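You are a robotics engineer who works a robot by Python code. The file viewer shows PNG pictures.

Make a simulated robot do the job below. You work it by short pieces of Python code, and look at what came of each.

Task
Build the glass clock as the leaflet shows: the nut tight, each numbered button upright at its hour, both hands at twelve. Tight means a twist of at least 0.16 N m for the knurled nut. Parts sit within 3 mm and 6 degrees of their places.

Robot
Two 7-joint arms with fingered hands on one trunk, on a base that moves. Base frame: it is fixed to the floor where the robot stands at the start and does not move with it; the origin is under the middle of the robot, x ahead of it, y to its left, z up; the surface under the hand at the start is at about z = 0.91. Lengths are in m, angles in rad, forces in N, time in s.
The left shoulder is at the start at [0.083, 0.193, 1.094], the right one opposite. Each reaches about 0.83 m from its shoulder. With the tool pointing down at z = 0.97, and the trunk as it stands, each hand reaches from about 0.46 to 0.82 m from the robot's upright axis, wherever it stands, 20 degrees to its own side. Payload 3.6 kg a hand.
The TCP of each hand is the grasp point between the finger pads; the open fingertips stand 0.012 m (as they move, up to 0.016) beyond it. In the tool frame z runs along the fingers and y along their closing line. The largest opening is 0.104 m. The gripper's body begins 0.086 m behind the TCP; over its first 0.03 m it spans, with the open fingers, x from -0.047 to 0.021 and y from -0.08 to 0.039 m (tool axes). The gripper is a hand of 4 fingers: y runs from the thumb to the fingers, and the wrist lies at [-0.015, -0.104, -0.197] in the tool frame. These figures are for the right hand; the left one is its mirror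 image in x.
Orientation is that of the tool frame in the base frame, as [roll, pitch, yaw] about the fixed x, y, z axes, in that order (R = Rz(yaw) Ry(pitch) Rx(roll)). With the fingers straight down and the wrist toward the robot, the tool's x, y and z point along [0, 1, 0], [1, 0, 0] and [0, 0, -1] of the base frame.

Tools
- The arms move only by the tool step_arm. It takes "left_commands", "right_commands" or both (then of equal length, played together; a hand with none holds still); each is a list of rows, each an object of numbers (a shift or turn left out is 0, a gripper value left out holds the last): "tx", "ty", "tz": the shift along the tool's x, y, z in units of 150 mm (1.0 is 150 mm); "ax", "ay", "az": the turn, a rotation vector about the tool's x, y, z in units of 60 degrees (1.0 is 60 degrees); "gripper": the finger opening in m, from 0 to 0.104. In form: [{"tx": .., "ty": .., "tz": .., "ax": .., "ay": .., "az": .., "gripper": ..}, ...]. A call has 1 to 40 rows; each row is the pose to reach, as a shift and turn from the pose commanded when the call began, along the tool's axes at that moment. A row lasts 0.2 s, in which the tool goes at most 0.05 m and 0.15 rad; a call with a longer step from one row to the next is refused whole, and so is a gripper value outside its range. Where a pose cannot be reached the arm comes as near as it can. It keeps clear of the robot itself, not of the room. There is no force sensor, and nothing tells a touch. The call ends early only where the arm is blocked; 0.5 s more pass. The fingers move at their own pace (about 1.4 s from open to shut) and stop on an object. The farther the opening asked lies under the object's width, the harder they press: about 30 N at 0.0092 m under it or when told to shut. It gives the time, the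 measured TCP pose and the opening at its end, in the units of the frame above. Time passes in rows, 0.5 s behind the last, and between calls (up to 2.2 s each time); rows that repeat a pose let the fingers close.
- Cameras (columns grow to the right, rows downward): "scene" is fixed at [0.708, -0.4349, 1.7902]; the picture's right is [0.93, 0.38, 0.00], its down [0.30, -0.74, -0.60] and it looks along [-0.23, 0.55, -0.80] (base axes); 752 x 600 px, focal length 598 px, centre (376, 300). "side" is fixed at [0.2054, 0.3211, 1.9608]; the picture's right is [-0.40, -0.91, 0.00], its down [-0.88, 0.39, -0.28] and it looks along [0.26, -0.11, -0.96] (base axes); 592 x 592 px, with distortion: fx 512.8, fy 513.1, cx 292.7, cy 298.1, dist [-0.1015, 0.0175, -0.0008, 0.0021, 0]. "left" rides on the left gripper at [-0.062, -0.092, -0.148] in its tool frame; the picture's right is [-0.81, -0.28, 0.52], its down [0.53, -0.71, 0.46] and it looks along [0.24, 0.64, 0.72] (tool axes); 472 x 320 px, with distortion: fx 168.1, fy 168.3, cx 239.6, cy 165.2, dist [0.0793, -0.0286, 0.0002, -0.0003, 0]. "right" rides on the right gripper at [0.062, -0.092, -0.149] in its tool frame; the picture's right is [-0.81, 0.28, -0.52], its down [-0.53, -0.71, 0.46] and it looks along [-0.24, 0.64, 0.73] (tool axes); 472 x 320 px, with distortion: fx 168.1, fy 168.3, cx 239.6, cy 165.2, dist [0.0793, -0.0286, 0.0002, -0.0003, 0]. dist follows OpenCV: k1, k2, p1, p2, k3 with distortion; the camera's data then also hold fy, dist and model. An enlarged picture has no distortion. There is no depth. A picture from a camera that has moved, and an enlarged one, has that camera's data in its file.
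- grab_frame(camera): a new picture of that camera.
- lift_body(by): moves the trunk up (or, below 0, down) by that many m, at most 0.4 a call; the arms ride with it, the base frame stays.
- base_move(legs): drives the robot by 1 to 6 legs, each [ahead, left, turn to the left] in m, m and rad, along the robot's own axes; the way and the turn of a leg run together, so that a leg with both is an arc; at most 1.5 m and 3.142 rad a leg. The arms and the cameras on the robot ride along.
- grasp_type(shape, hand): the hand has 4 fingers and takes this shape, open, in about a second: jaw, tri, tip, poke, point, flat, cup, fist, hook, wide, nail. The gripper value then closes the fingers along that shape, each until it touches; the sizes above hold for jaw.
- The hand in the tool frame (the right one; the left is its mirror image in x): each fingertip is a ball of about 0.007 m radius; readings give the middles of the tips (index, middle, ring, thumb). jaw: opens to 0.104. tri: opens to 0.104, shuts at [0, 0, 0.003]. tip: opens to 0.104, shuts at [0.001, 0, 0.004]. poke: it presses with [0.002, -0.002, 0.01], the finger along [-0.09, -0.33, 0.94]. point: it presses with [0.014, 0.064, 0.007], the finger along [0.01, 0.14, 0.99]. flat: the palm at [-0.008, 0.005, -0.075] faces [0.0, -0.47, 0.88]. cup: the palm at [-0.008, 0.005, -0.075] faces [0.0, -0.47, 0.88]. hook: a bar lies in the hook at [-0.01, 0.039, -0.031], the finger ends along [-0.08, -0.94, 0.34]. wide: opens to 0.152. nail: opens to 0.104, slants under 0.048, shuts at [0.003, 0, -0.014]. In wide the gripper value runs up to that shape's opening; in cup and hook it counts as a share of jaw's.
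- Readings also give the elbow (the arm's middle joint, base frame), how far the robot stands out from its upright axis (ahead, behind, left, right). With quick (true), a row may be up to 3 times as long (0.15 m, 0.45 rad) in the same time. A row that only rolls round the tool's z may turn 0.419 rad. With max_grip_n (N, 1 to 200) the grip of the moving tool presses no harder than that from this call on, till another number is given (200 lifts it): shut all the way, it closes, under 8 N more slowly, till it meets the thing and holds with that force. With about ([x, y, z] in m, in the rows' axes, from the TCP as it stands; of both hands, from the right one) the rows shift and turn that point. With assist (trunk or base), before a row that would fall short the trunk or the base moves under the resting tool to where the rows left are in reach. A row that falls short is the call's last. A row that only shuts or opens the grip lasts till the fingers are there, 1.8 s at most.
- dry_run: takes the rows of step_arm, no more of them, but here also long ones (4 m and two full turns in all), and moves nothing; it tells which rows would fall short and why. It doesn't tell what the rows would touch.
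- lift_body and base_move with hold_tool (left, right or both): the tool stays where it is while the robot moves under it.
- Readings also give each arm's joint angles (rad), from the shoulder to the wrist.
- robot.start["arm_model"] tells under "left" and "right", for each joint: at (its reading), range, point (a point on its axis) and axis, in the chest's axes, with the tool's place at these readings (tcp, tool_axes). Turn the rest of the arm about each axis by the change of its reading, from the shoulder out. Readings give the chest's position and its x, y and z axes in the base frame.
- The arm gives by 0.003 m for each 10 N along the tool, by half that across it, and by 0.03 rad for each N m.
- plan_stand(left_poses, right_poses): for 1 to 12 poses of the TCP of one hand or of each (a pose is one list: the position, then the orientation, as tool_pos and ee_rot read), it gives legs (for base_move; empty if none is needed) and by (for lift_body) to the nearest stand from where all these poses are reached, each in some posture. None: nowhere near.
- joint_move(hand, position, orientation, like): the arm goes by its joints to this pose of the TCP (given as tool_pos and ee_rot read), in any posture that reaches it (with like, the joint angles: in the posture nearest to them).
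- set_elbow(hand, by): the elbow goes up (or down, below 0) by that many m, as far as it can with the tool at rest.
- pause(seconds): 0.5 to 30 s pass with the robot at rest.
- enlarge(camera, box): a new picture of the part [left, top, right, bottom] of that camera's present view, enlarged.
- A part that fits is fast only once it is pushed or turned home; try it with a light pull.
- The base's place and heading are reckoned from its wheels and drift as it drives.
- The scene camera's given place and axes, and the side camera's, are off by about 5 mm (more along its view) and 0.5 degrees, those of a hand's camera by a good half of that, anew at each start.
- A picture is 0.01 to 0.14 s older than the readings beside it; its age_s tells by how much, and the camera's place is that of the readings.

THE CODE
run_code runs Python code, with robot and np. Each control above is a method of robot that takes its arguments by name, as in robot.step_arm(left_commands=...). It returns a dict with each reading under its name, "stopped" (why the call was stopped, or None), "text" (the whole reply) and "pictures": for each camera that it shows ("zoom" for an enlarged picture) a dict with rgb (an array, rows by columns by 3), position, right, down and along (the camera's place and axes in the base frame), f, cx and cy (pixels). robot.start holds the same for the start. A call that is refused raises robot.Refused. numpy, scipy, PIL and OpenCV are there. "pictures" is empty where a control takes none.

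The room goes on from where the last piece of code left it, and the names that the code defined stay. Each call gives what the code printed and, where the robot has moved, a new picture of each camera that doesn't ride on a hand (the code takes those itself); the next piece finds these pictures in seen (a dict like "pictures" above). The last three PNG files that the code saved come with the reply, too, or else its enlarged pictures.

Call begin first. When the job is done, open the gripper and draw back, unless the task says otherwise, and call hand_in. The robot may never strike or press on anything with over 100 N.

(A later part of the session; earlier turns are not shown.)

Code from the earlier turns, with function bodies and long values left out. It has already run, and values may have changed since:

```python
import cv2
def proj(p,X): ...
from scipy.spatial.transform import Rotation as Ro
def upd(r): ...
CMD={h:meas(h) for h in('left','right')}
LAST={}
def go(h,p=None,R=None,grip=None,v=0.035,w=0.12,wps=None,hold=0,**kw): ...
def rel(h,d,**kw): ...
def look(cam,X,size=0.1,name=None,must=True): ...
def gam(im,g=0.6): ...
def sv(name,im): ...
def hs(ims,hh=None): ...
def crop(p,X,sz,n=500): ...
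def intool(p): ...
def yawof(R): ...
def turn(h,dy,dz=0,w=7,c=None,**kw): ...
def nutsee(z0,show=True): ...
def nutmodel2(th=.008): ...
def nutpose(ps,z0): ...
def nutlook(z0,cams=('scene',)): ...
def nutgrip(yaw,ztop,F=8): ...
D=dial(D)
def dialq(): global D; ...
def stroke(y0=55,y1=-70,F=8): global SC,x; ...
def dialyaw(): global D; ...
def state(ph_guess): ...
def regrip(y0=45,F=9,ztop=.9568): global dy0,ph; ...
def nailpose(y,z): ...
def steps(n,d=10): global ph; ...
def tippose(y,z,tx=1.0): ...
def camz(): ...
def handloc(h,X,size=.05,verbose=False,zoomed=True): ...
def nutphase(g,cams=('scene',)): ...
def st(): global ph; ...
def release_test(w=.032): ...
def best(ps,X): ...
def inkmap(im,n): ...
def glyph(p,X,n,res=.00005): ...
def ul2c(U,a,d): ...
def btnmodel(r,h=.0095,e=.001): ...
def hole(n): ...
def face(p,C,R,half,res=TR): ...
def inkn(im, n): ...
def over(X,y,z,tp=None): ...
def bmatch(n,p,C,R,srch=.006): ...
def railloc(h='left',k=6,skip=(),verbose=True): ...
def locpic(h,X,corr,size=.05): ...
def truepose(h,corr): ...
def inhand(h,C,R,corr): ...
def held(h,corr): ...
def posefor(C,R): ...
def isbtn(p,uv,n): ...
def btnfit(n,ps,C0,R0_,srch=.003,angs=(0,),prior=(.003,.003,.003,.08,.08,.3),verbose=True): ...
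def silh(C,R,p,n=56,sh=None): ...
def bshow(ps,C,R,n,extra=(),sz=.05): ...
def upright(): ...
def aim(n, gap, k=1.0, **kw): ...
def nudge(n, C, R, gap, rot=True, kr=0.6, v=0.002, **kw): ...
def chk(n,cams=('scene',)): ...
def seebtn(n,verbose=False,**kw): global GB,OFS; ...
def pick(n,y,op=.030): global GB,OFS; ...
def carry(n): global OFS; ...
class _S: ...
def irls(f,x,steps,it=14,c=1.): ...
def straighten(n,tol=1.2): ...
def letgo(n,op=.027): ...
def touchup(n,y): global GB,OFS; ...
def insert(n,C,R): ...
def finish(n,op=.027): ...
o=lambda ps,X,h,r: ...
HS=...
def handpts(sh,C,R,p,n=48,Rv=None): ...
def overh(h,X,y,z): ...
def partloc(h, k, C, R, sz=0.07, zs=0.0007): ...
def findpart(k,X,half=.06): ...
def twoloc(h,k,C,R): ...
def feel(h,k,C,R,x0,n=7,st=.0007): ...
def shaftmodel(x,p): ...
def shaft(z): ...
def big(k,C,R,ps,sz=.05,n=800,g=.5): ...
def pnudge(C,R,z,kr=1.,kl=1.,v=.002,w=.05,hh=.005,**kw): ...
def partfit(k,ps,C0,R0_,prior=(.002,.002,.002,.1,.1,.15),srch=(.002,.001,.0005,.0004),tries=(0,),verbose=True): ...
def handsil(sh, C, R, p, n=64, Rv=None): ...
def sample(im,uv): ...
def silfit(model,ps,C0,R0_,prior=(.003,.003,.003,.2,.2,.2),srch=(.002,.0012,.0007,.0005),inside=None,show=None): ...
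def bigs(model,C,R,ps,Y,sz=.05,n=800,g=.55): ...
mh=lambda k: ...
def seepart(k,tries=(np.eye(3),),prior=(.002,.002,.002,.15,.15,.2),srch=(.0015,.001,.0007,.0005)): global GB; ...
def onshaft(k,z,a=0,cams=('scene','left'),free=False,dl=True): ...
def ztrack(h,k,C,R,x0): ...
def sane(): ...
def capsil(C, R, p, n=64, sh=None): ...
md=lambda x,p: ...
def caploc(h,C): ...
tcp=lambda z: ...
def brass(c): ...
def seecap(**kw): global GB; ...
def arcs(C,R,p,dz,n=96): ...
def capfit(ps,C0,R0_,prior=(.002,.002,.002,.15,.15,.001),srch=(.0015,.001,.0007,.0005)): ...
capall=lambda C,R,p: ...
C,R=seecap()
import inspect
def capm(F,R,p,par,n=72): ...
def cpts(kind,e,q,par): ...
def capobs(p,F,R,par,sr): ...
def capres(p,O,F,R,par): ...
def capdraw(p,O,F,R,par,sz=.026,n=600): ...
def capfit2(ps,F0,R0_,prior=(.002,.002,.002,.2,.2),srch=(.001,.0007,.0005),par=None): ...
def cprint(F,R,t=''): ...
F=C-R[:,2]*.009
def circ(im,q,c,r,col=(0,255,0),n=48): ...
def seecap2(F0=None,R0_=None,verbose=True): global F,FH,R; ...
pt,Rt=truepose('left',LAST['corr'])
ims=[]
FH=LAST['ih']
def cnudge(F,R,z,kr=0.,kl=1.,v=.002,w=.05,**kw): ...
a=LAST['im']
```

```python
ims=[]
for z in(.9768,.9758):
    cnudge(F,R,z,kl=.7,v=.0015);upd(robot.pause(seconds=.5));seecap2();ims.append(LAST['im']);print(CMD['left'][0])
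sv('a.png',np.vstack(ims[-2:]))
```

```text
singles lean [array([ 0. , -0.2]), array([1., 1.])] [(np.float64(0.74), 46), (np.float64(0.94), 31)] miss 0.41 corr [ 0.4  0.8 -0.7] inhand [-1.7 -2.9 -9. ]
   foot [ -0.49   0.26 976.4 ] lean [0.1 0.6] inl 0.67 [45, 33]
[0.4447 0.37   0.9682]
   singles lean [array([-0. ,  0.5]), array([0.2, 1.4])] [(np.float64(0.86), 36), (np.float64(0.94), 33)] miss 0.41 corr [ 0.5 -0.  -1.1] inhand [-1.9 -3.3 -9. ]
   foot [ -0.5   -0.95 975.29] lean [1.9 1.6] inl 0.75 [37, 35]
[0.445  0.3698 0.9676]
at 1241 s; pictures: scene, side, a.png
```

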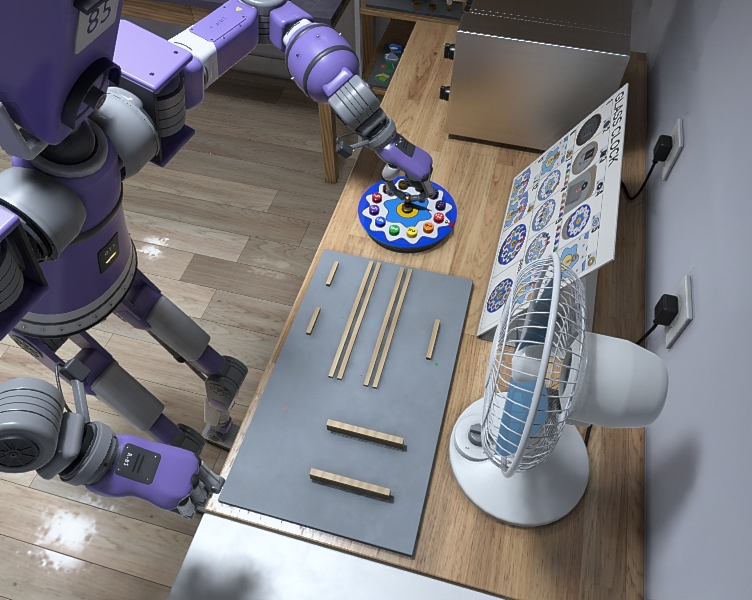

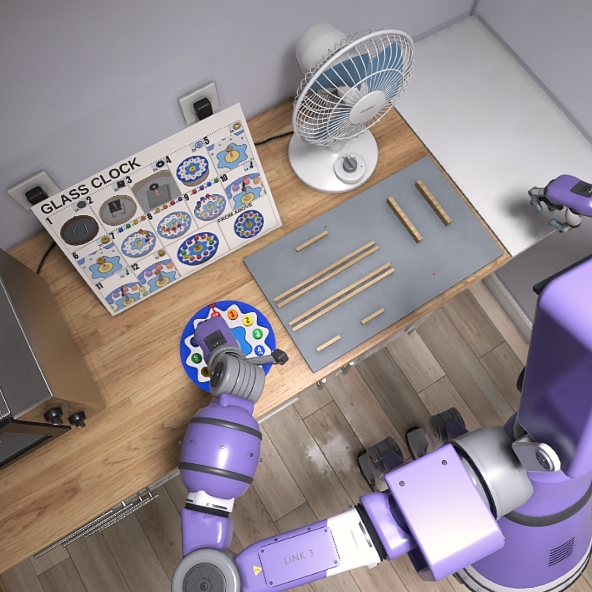

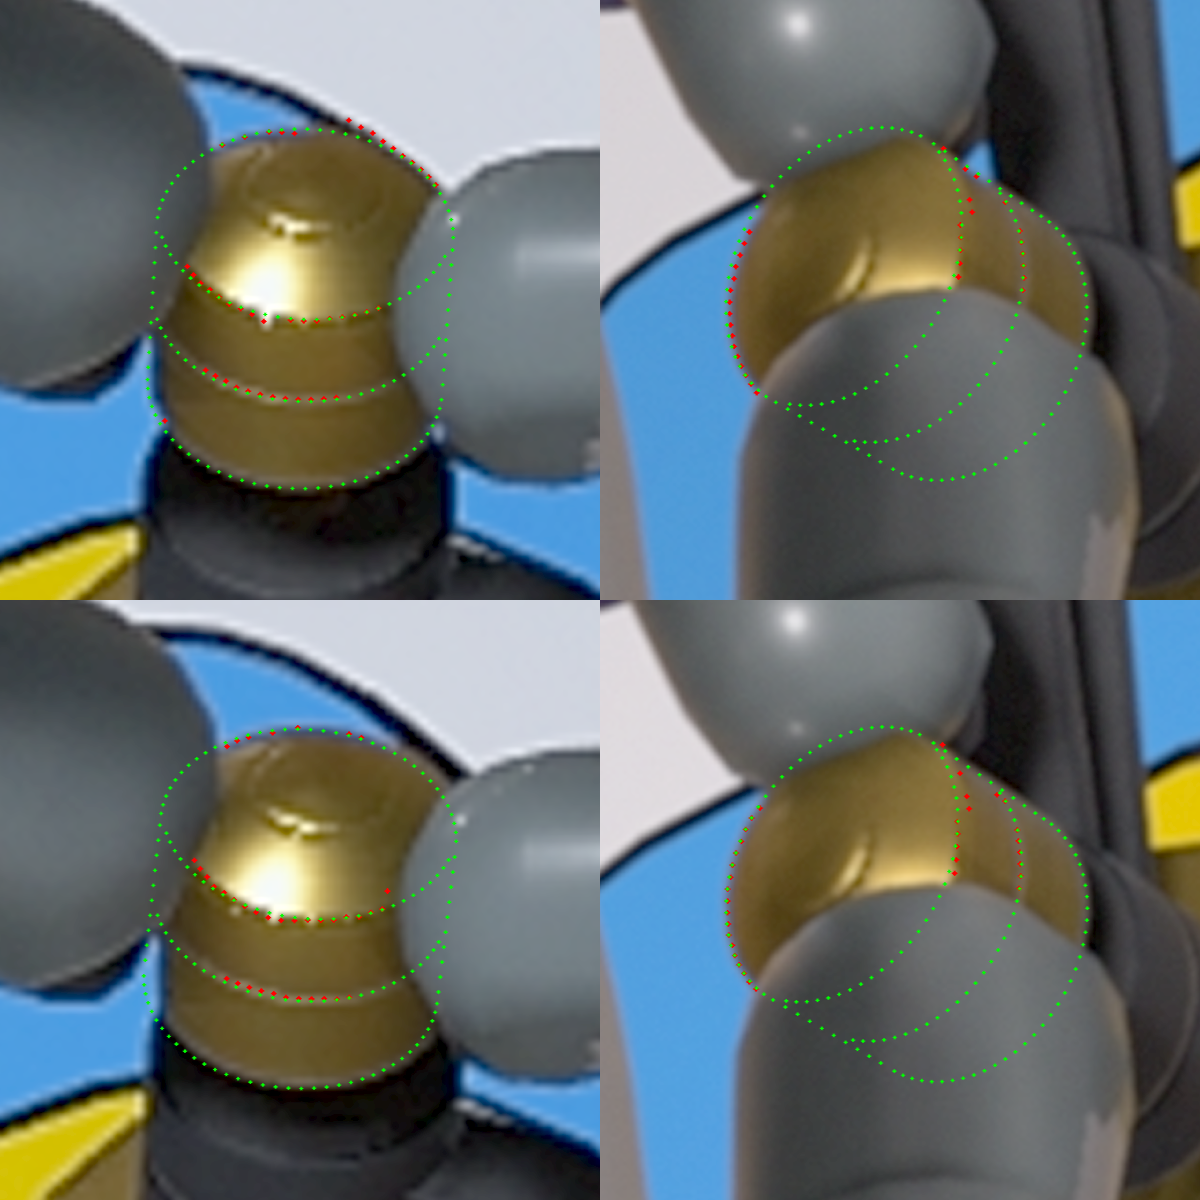

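```python
src=inspect.getsource(capobs)
src=src.replace("        if ok.any():","""        if kind=='foot':
            d2=(P(-.5)-P(.5))[...,0];j2=d2.argmax(1);E2=uv+s[j2][:,None]*nn;a,b=sample(g,E2-nn*.0006*k),sample(g,E2+nn*.0006*k)
            o2=(j2>0)&(j2<d2.shape[1]-1)&brass(a)&(b.max(1)<.55*a[:,0])&(b[:,2]<60)&~ok;E[o2]=E2[o2]+nn[o2]*FB*k;ok|=o2
        if ok.any():""")
FB=0.;exec(src)
def both():
    seecap2();pt,Rt=truepose('left',LAST['corr']);Fh=pt+Rt@FH[0];print('   by hand',((Fh-shaft(0))*1000).round(2),'cmd',(CMD['left'][0]*1000).round(1));return Fh
FH=(np.array([-.0017,-.003,-.009]),FH[1])
Fh=both();a=LAST['im']
Fm=(F+Fh)/2;cnudge(Fm,R,Fm[2]-.0002,kl=.5,v=.001);upd(robot.pause(seconds=.5));Fh=both();sv('a.png',np.vstack([a,LAST['im']]))
```

```text
singles lean [array([0.3, 0.6]), array([0.5, 1.8])] [(np.float64(0.91), 64), (np.float64(0.94), 47)] miss 0.39 corr [ 0.5  0.  -1.1] inhand [-1.9 -2.9 -9. ]
   foot [ -0.12  -0.87 975.36] lean [0.5 1.2] inl 0.72 [65, 49]
   by hand [ -0.2   -0.69 975.37] cmd [445.  369.8 967.6]
   singles lean [array([-0.6,  0.2]), array([-0.1,  1.7])] [(np.float64(0.82), 65), (np.float64(0.93), 46)] miss 0.48 corr [-0.   0.6 -1. ] inhand [-1.9 -3.  -9. ]
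   foot [ -0.54   0.09 975.23] lean [0.2 1.4] inl 0.76 [63, 48]
   by hand [ -0.59   0.26 975.26] cmd [445.1 370.2 967.4]
at 1242 s; pictures: scene, side, a.png
```

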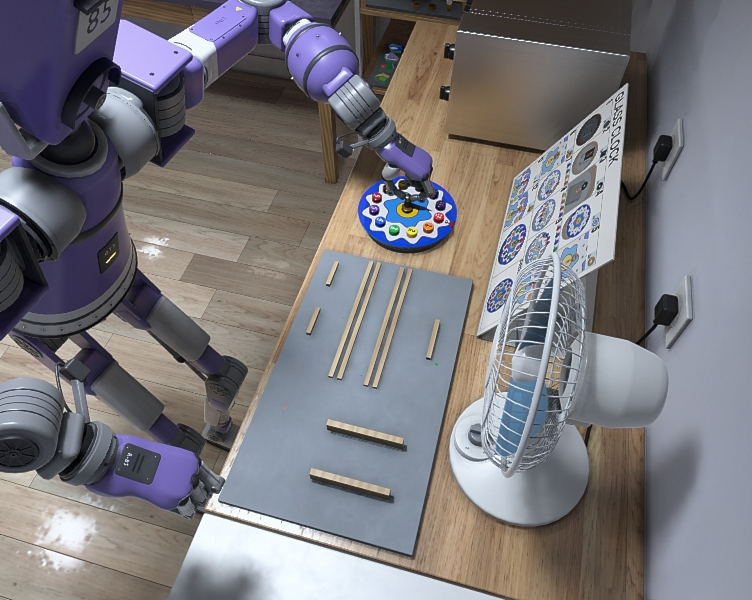

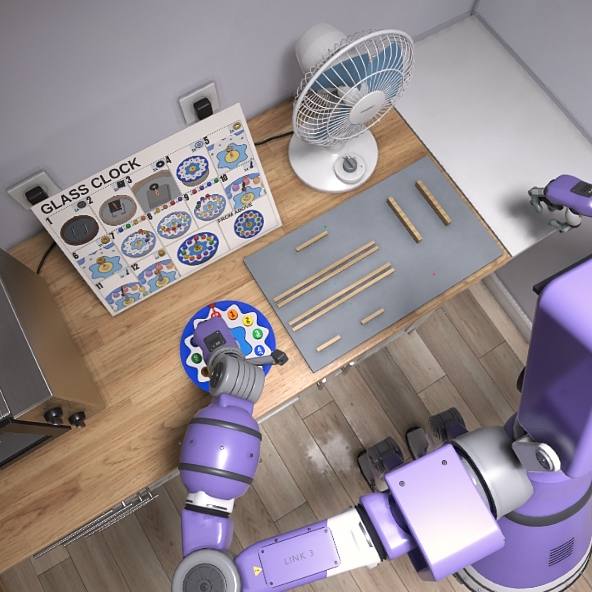

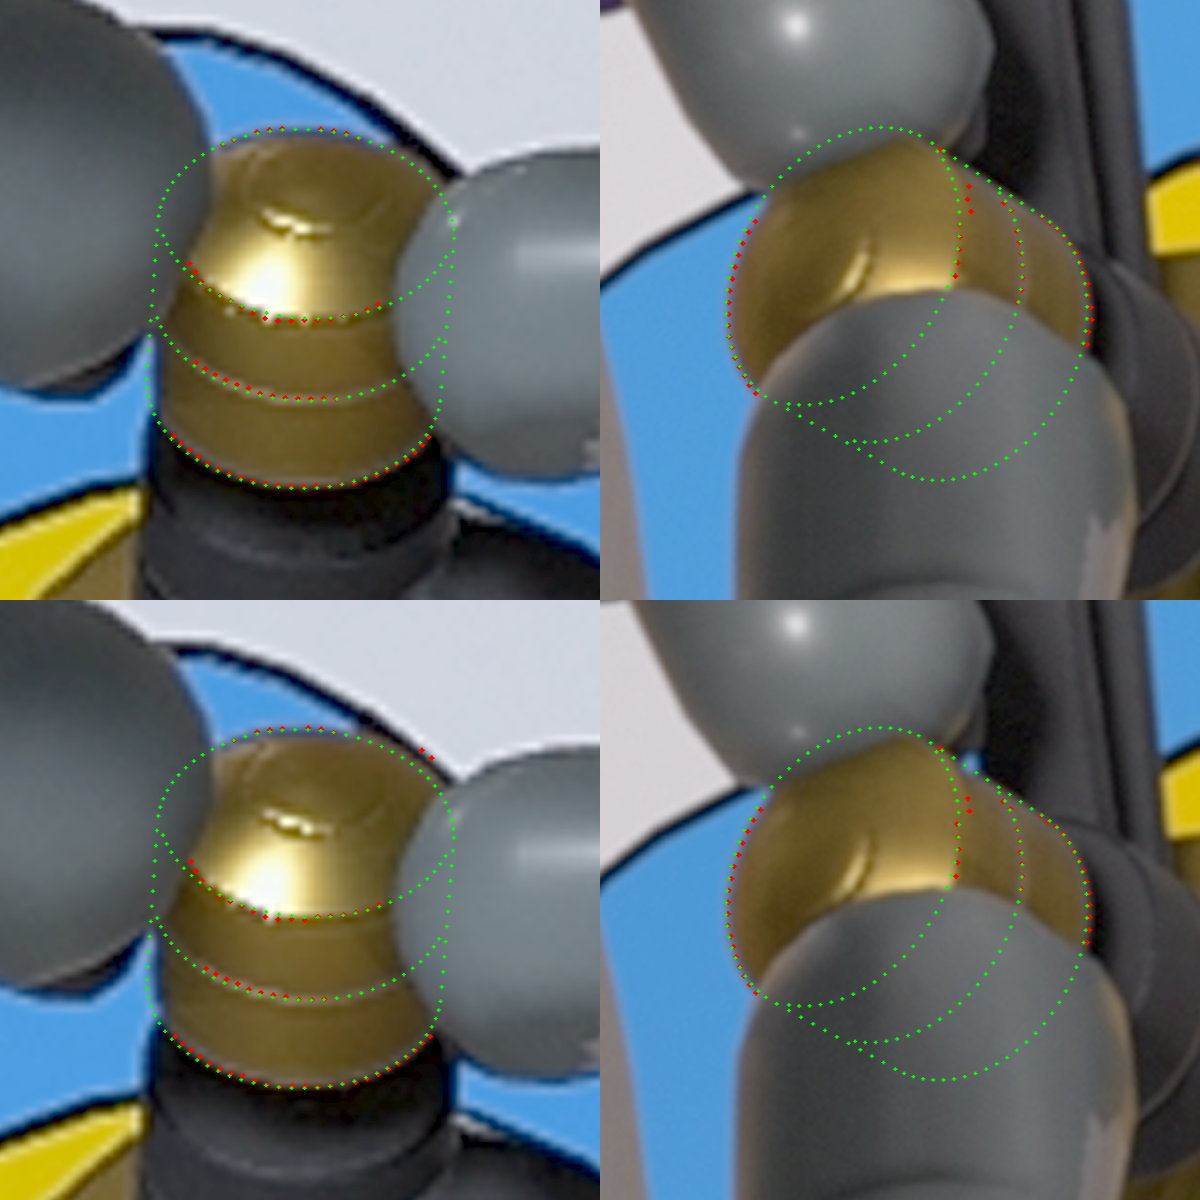

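```python
ims=[]
rel('left',[.0003,0,-.0008],v=.001);upd(robot.pause(seconds=.5));Fh=both();ims.append(LAST['im'])
if np.linalg.norm(LAST['ih'][0]-FH[0])<.0006 and LAST['corr'][2]<.0002:
    d=-(F-shaft(0))[:2]*.3;rel('left',[*d,-.0009],v=.001);upd(robot.pause(seconds=.5));Fh=both();ims.append(LAST['im'])
sv('a.png',np.vstack(ims))
```

```text
singles lean [array([0.4, 0.4]), array([-0.7,  2.4])] [(np.float64(0.9), 67), (np.float64(0.98), 46)] miss 0.43 corr [ 0.6  1.  -0.2] inhand [-1.8 -2.9 -9. ]
   foot [  0.48   0.57 975.28] lean [0.  0.9] inl 0.77 [67, 48]
   by hand [  0.33   0.68 975.25] cmd [445.4 370.2 966.6]
   singles lean [array([0.8, 1.3]), array([1. , 1.4])] [(np.float64(0.89), 66), (np.float64(0.86), 49)] miss 0.29 corr [ 0.4  0.2 -0.2] inhand [-1.9 -3.  -8.9]
   foot [ -0.01  -0.42 974.26] lean [0.2 1.7] inl 0.78 [66, 50]
   by hand [ -0.04  -0.26 974.37] cmd [445.2 370.1 965.7]
at 1244 s; pictures: scene, side, a.png
```

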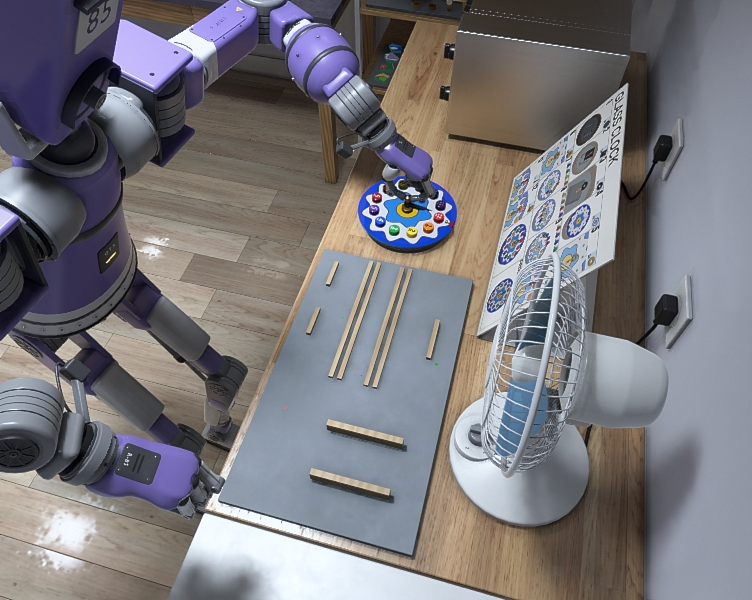

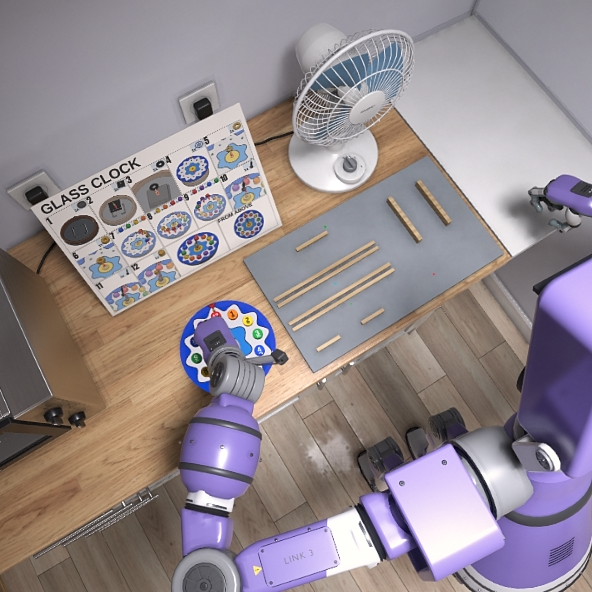

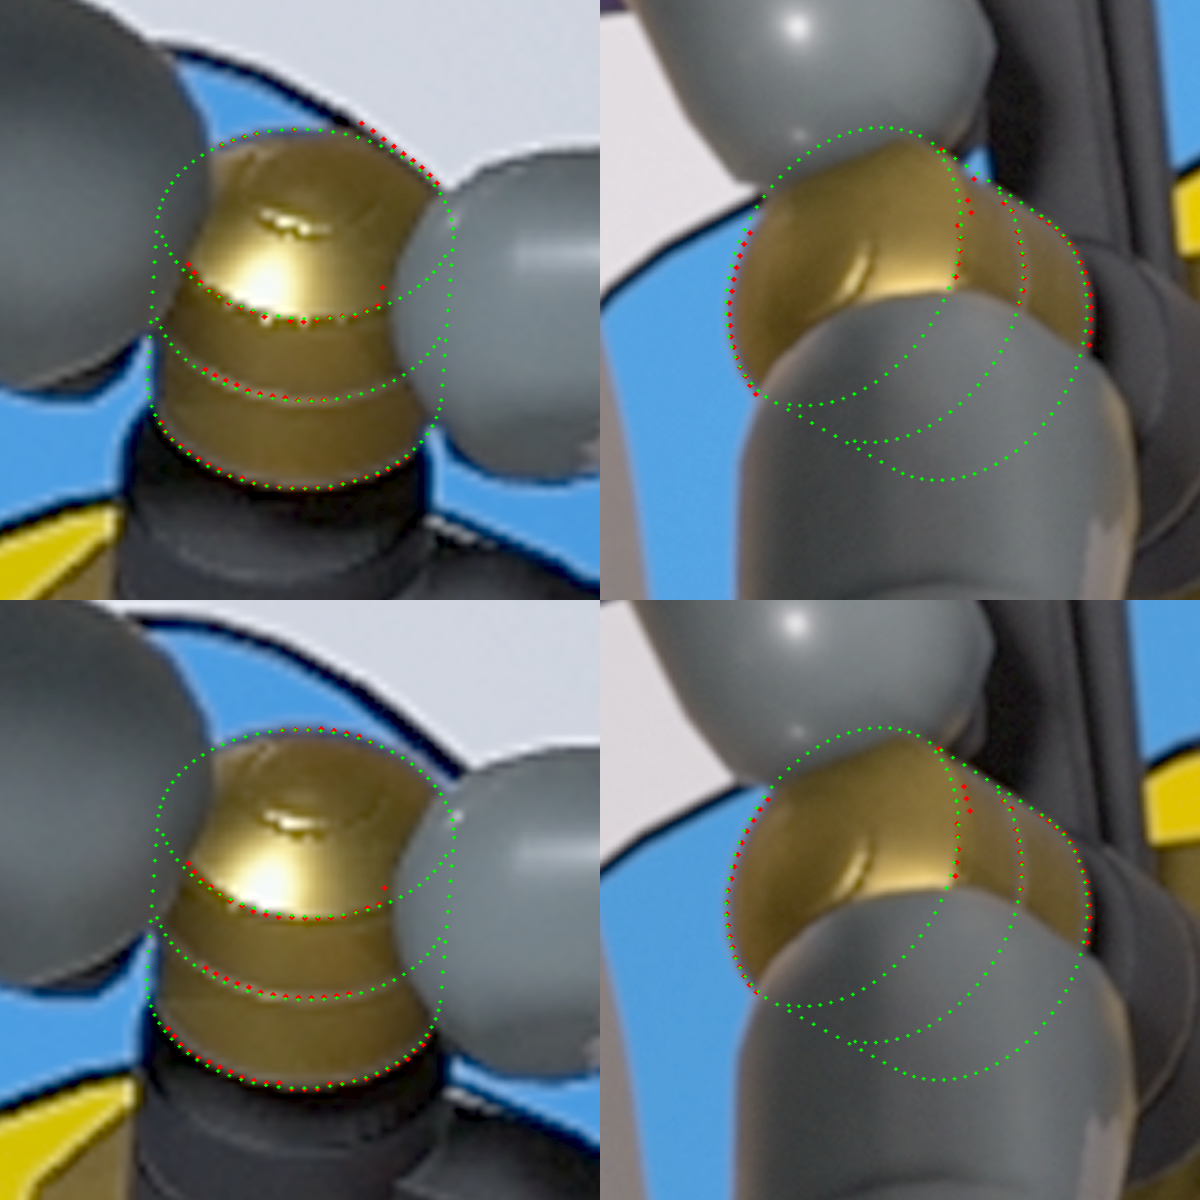

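```python
ims=[]
for i in range(4):
    d=-(F-shaft(0))[:2]*.25;rel('left',[*d,-.001],v=.0015);upd(robot.pause(seconds=.5));Fh=both();ims.append(LAST['im'])
    if np.linalg.norm(LAST['ih'][0]-FH[0])>.0008 or LAST['corr'][2]>.0004: break
sv('a.png',np.vstack(ims[-2:]))
```

```text
singles lean [array([0.3, 1. ]), array([0.5, 1.6])] [(np.float64(0.91), 64), (np.float64(0.88), 49)] miss 0.32 corr [ 0.3  0.1 -0.2] inhand [-1.9 -2.9 -8.9]
   foot [ -0.01  -0.37 973.27] lean [0.2 1.4] inl 0.78 [67, 49]
   by hand [ -0.09  -0.23 973.34] cmd [445.2 370.2 964.7]
   singles lean [array([0., 1.]), array([0.7, 1.4])] [(np.float64(0.94), 71), (np.float64(0.9), 48)] miss 0.28 corr [ 0.4  0.  -0.3] inhand [-1.9 -2.9 -9. ]
   foot [  0.04  -0.4  972.23] lean [-0.1  1. ] inl 0.80 [74, 49]
   by hand [ -0.06  -0.25 972.23] cmd [445.2 370.3 963.7]
   singles lean [array([-0.2,  0.7]), array([0.5, 1.7])] [(np.float64(0.92), 74), (np.float64(0.91), 44)] miss 0.37 corr [ 0.4 -0.1 -0.4] inhand [-1.8 -2.9 -8.9]
   foot [  0.06  -0.34 971.06] lean [0. 1.] inl 0.74 [70, 45]
   by hand [ -0.08  -0.26 971.15] cmd [445.2 370.4 962.7]
   singles lean [array([0.8, 1. ]), array([0.3, 1.4])] [(np.float64(0.76), 62), (np.float64(0.89), 47)] miss 0.29 corr [0.3 0.2 0.1] inhand [-2.  -2.9 -9.2]
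   foot [ -0.01  -0.15 970.78] lean [-0.1  0.6] inl 0.70 [66, 46]
   by hand [ -0.15   0.13 970.61] cmd [445.2 370.4 961.7]
at 1248 s; pictures: scene, side, a.png
```

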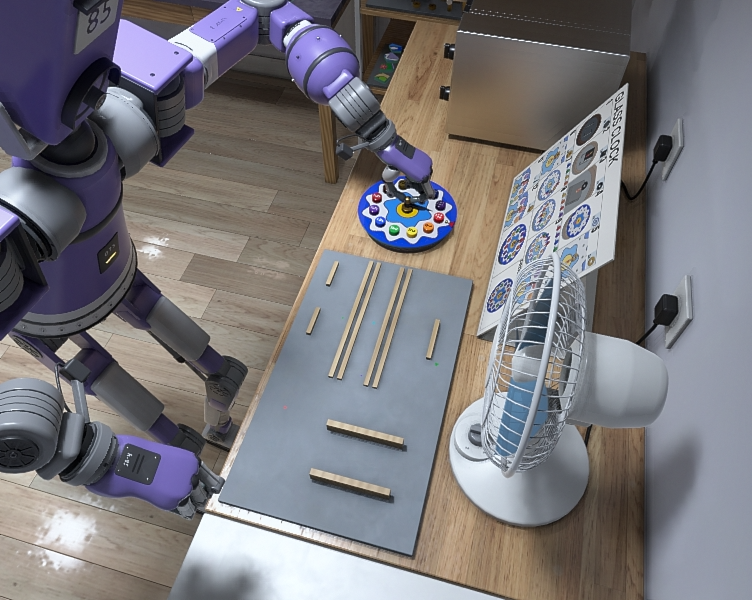

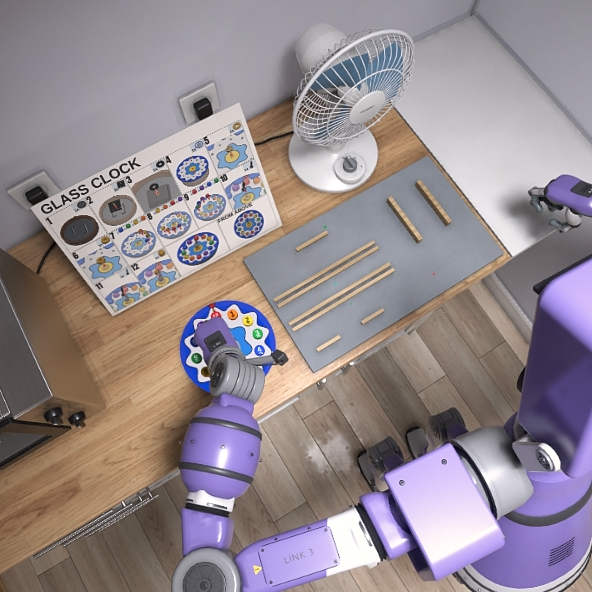

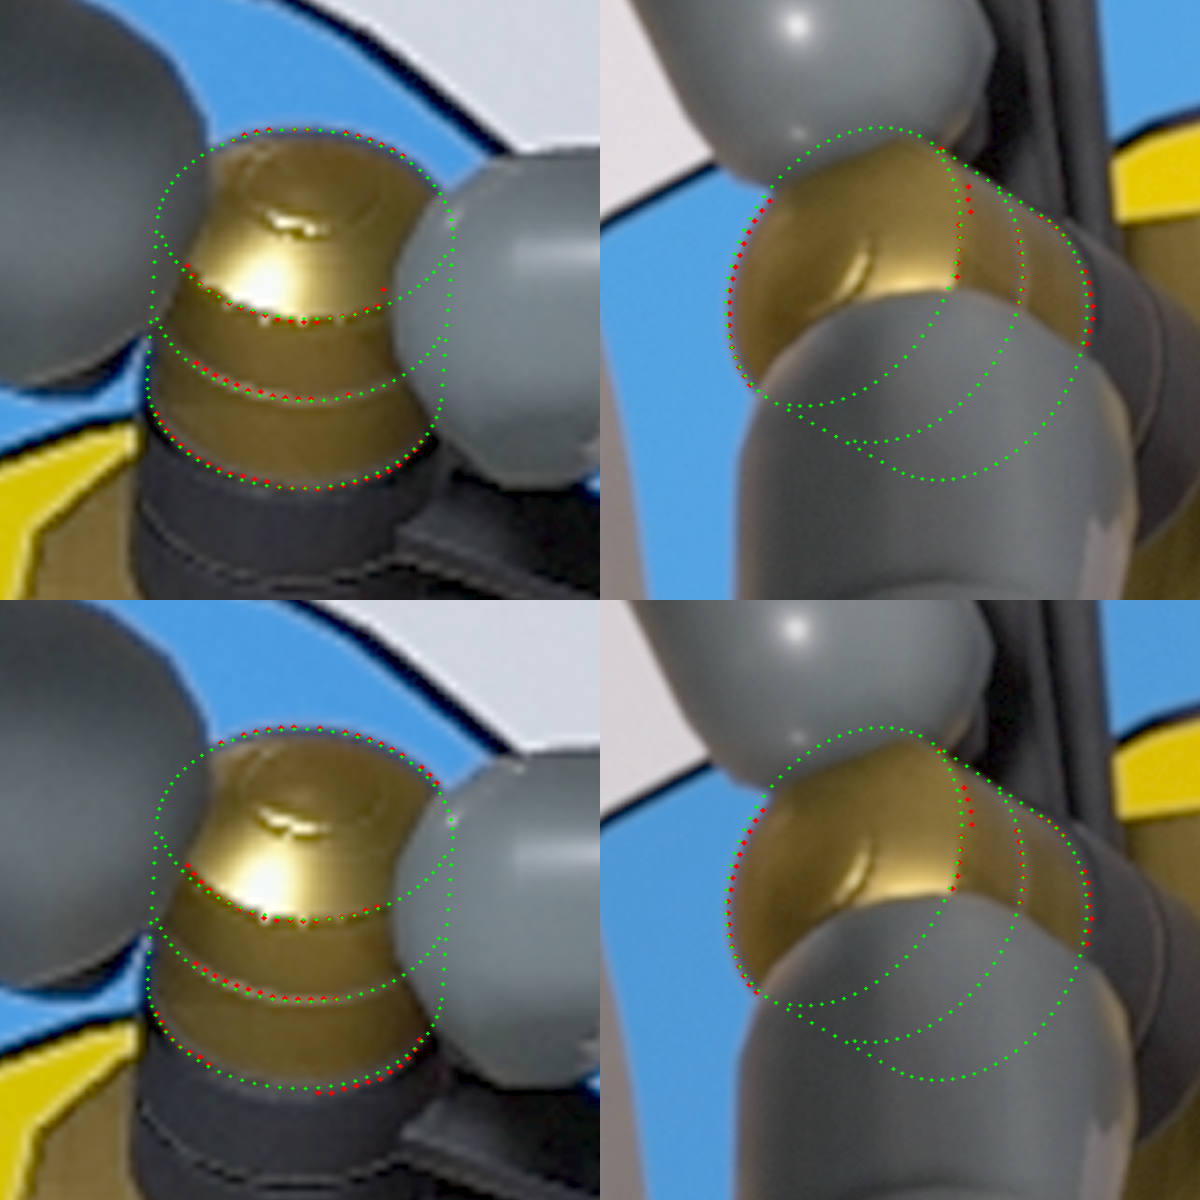

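```python
ims=[]
for i in range(4):
    rel('left',[0,0,-.0008],v=.0015);upd(robot.pause(seconds=.5));Fh=both();ims.append(LAST['im'])
    if np.linalg.norm(LAST['ih'][0]-FH[0])>.0015 or LAST['corr'][2]>.002: break
sv('a.png',np.vstack(ims[-2:]))
```

```text
singles lean [array([0.8, 0.8]), array([-0.5,  1.3])] [(np.float64(0.78), 58), (np.float64(0.92), 49)] miss 0.26 corr [ 0.5 -0.1  0.4] inhand [-1.7 -3.  -9.6]
   foot [ -0.01  -0.18 970.67] lean [-0.2  0.7] inl 0.65 [64, 49]
   by hand [  0.03  -0.16 970.11] cmd [445.2 370.4 960.9]
   singles lean [array([-1.7, -0. ]), array([-1.5,  0.5])] [(np.float64(0.7), 64), (np.float64(0.93), 45)] miss 0.26 corr [ 0.6 -0.2  0.8] inhand [-1.5 -3.  -9.5]
   foot [  0.08  -0.06 970.24] lean [-2.1  0.2] inl 0.70 [67, 46]
   by hand [  0.16  -0.25 969.73] cmd [445.2 370.4 960.1]
   singles lean [array([-0.9, -0.1]), array([-0.8,  0.2])] [(np.float64(0.74), 66), (np.float64(0.91), 46)] miss 0.29 corr [ 0.6 -0.2  1.5] inhand [-1.5 -3.1 -9.7]
   foot [  0.01  -0.14 970.37] lean [-1.5  0.1] inl 0.66 [69, 44]
   by hand [  0.19  -0.29 969.69] cmd [445.2 370.4 959.3]
   singles lean [array([-1.2, -0. ]), array([-0.9,  0. ])] [(np.float64(0.8), 66), (np.float64(0.88), 48)] miss 0.26 corr [ 0.6 -0.1  2.2] inhand [-1.6 -3.1 -9.9]
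   foot [ -0.    -0.1  970.39] lean [-1.5  0. ] inl 0.65 [72, 47]
   by hand [  0.15  -0.17 969.52] cmd [445.2 370.4 958.5]
at 1252 s; pictures: scene, side, a.png
```

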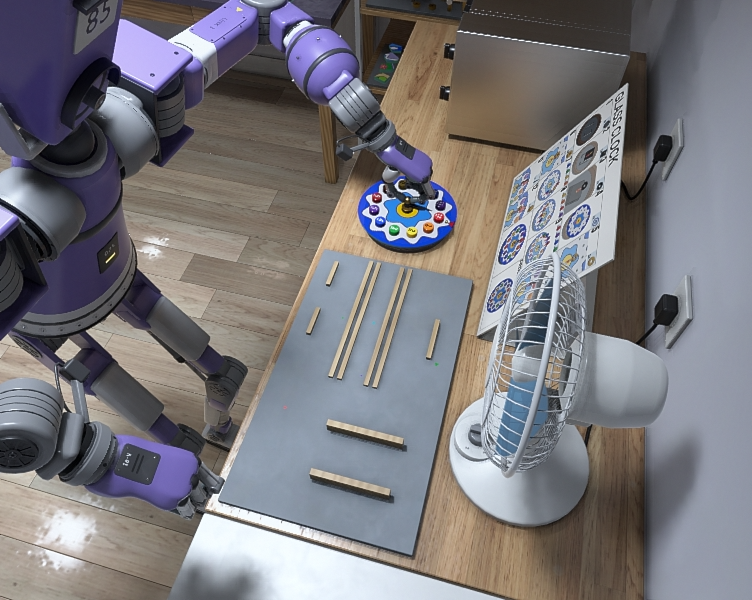

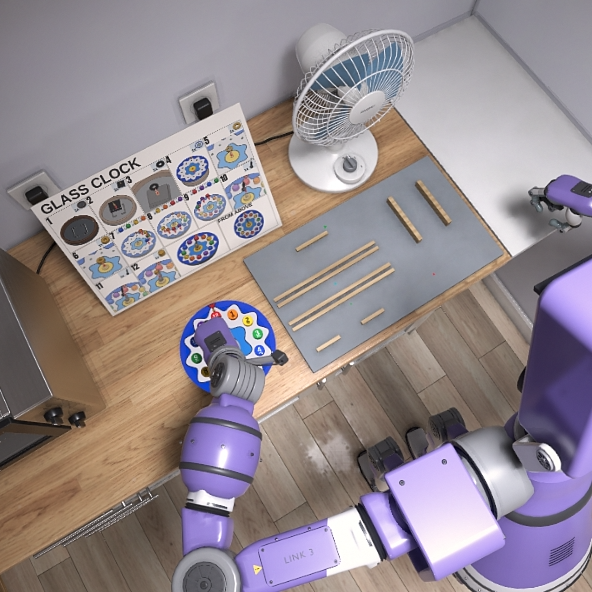

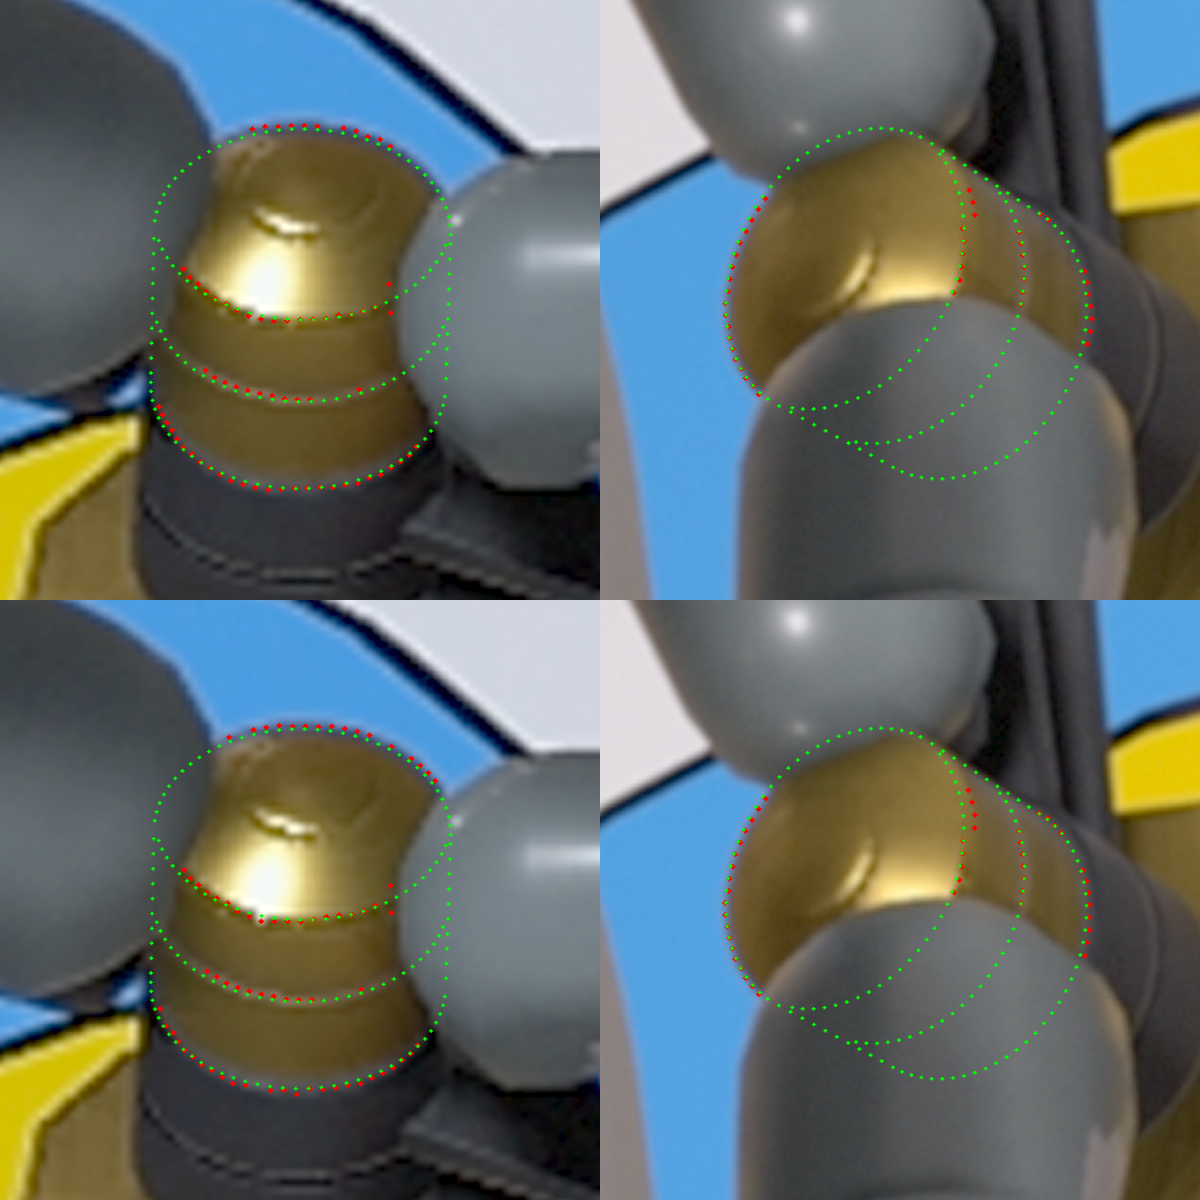

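```python
ims=[]
for z in(.9617,.9625,.9631):
    go('left',np.r_[CMD['left'][0][:2],z],v=.002);upd(robot.pause(seconds=.5));Fh=both();ims.append(LAST['im'])
    if LAST['corr'][2]<-.0013: break
sv('a.png',np.vstack(ims[-2:]))
```

```text
singles lean [array([-0.2, -0.4]), array([-0.4,  0.1])] [(np.float64(0.91), 65), (np.float64(0.9), 49)] miss 0.44 corr [ 0.6  0.4 -0.3] inhand [ -2.3  -3.2 -10.3]
   foot [  0.02  -0.33 971.63] lean [-1.6 -0.9] inl 0.65 [64, 46]
   by hand [  0.14   0.31 970.34] cmd [445.2 370.4 961.7]
   singles lean [array([-0.1, -0.8]), array([ 0. , -0.6])] [(np.float64(0.86), 59), (np.float64(0.87), 47)] miss 0.50 corr [ 0.7  0.1 -0.9] inhand [ -2.1  -3.2 -10.3]
   foot [ -0.    -0.43 971.84] lean [-1.1 -1.2] inl 0.53 [62, 48]
   by hand [  0.21   0.03 970.54] cmd [445.2 370.4 962.5]
   singles lean [array([-0.2, -0.7]), array([-0.4,  0.1])] [(np.float64(0.89), 61), (np.float64(0.91), 47)] miss 0.53 corr [ 0.8  0.2 -0.9] inhand [-2.1 -3.4 -9.8]
   foot [ -0.04  -0.44 971.88] lean [-1.  -1.2] inl 0.50 [63, 48]
   by hand [  0.35   0.07 971.13] cmd [445.2 370.4 963.1]
at 1255 s; pictures: scene, side, a.png
```

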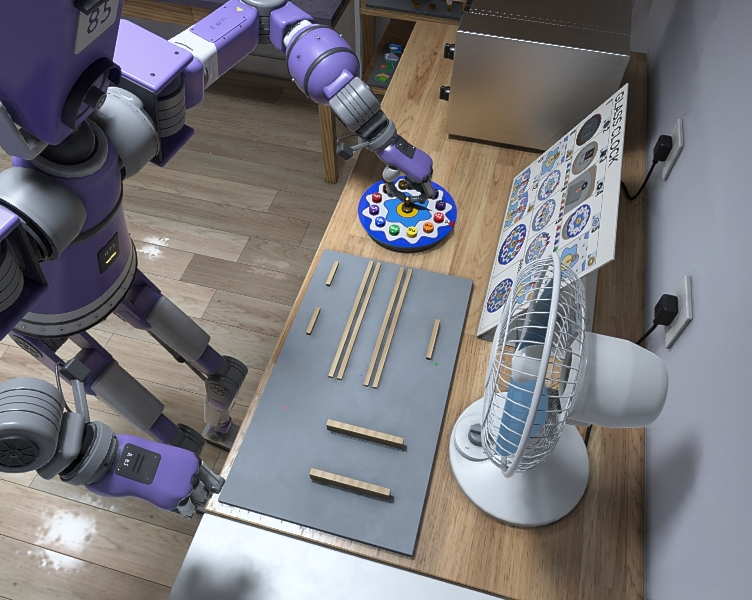

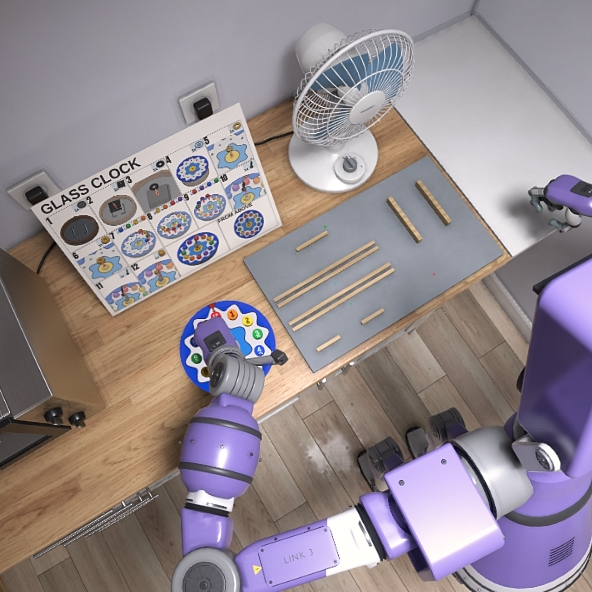

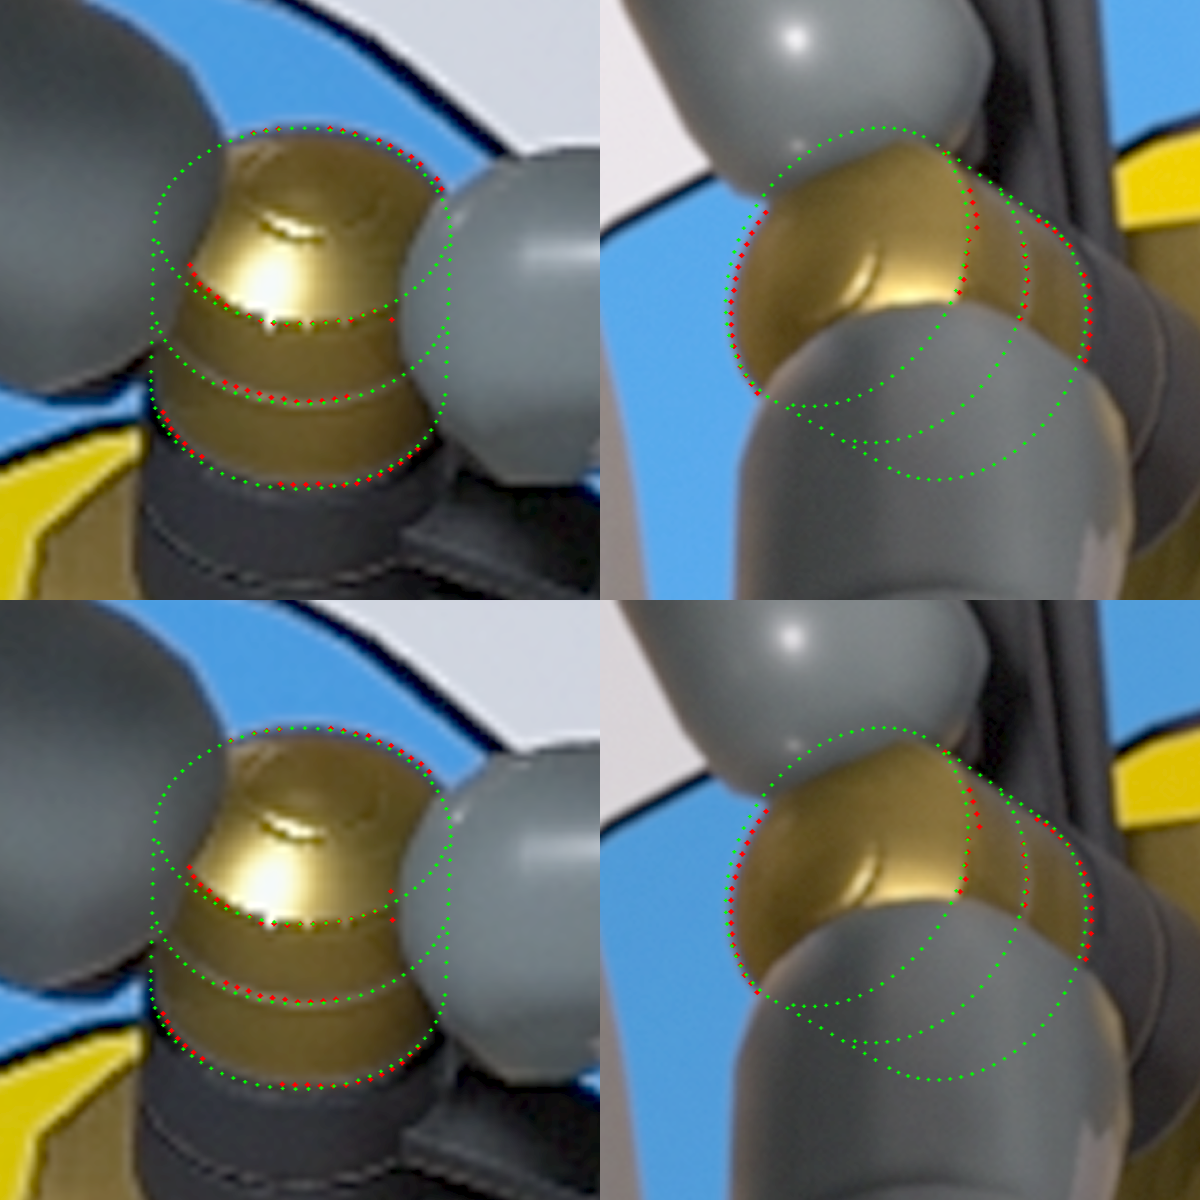

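```python
def capz(cams=('scene',),free=False):
    ps=[look(c,shaft(.976),.04) for c in cams]
    for p,c in zip(ps,cams):
        if c=='side': p['bmin']=70
    a,b=capfit2(ps,shaft(.9712),np.eye(3),prior=(.001,.001,.003,.1,.1) if free else (.000005,.000005,.003,.0003,.0003),srch=(.0015,.001,.0006,.0005));cprint(a,b,'  on axis');return a[2]
capz()
go('left',np.r_[CMD['left'][0][:2],.9637],v=.002);upd(robot.pause(seconds=.5));capz();Fh=both();a=LAST['im']
go('left',np.r_[CMD['left'][0][:2],.9620],v=.002);upd(robot.pause(seconds=.5));capz();Fh=both()
sv('a.png',np.vstack([a,LAST['im']]))
```

```text
on axis foot [ -0.    -0.   971.45] lean [-0. -0.] inl 0.78 [59]
  on axis foot [ -0.    -0.   971.45] lean [-0. -0.] inl 0.86 [59]
   singles lean [array([ 0.2, -0.8]), array([ 0.1, -0.4])] [(np.float64(0.9), 62), (np.float64(0.89), 45)] miss 0.50 corr [ 0.8  0.2 -1.3] inhand [-2.2 -3.5 -9.5]
   foot [ -0.06  -0.43 971.86] lean [-1.1 -1.2] inl 0.53 [59, 46]
   by hand [  0.38   0.11 971.36] cmd [445.2 370.4 963.7]
  on axis foot [ -0.    -0.   971.43] lean [-0. -0.] inl 0.89 [56]
   singles lean [array([-0.1, -0.8]), array([-0.7,  0.1])] [(np.float64(0.93), 59), (np.float64(0.92), 49)] miss 0.52 corr [0.9 0.5 0.1] inhand [-2.4 -3.6 -9.8]
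   foot [ -0.05  -0.41 971.74] lean [-0.9 -0.9] inl 0.46 [64, 51]
   by hand [  0.43   0.36 970.99] cmd [445.2 370.4 962. ]
at 1257 s; pictures: scene, side, a.png
```

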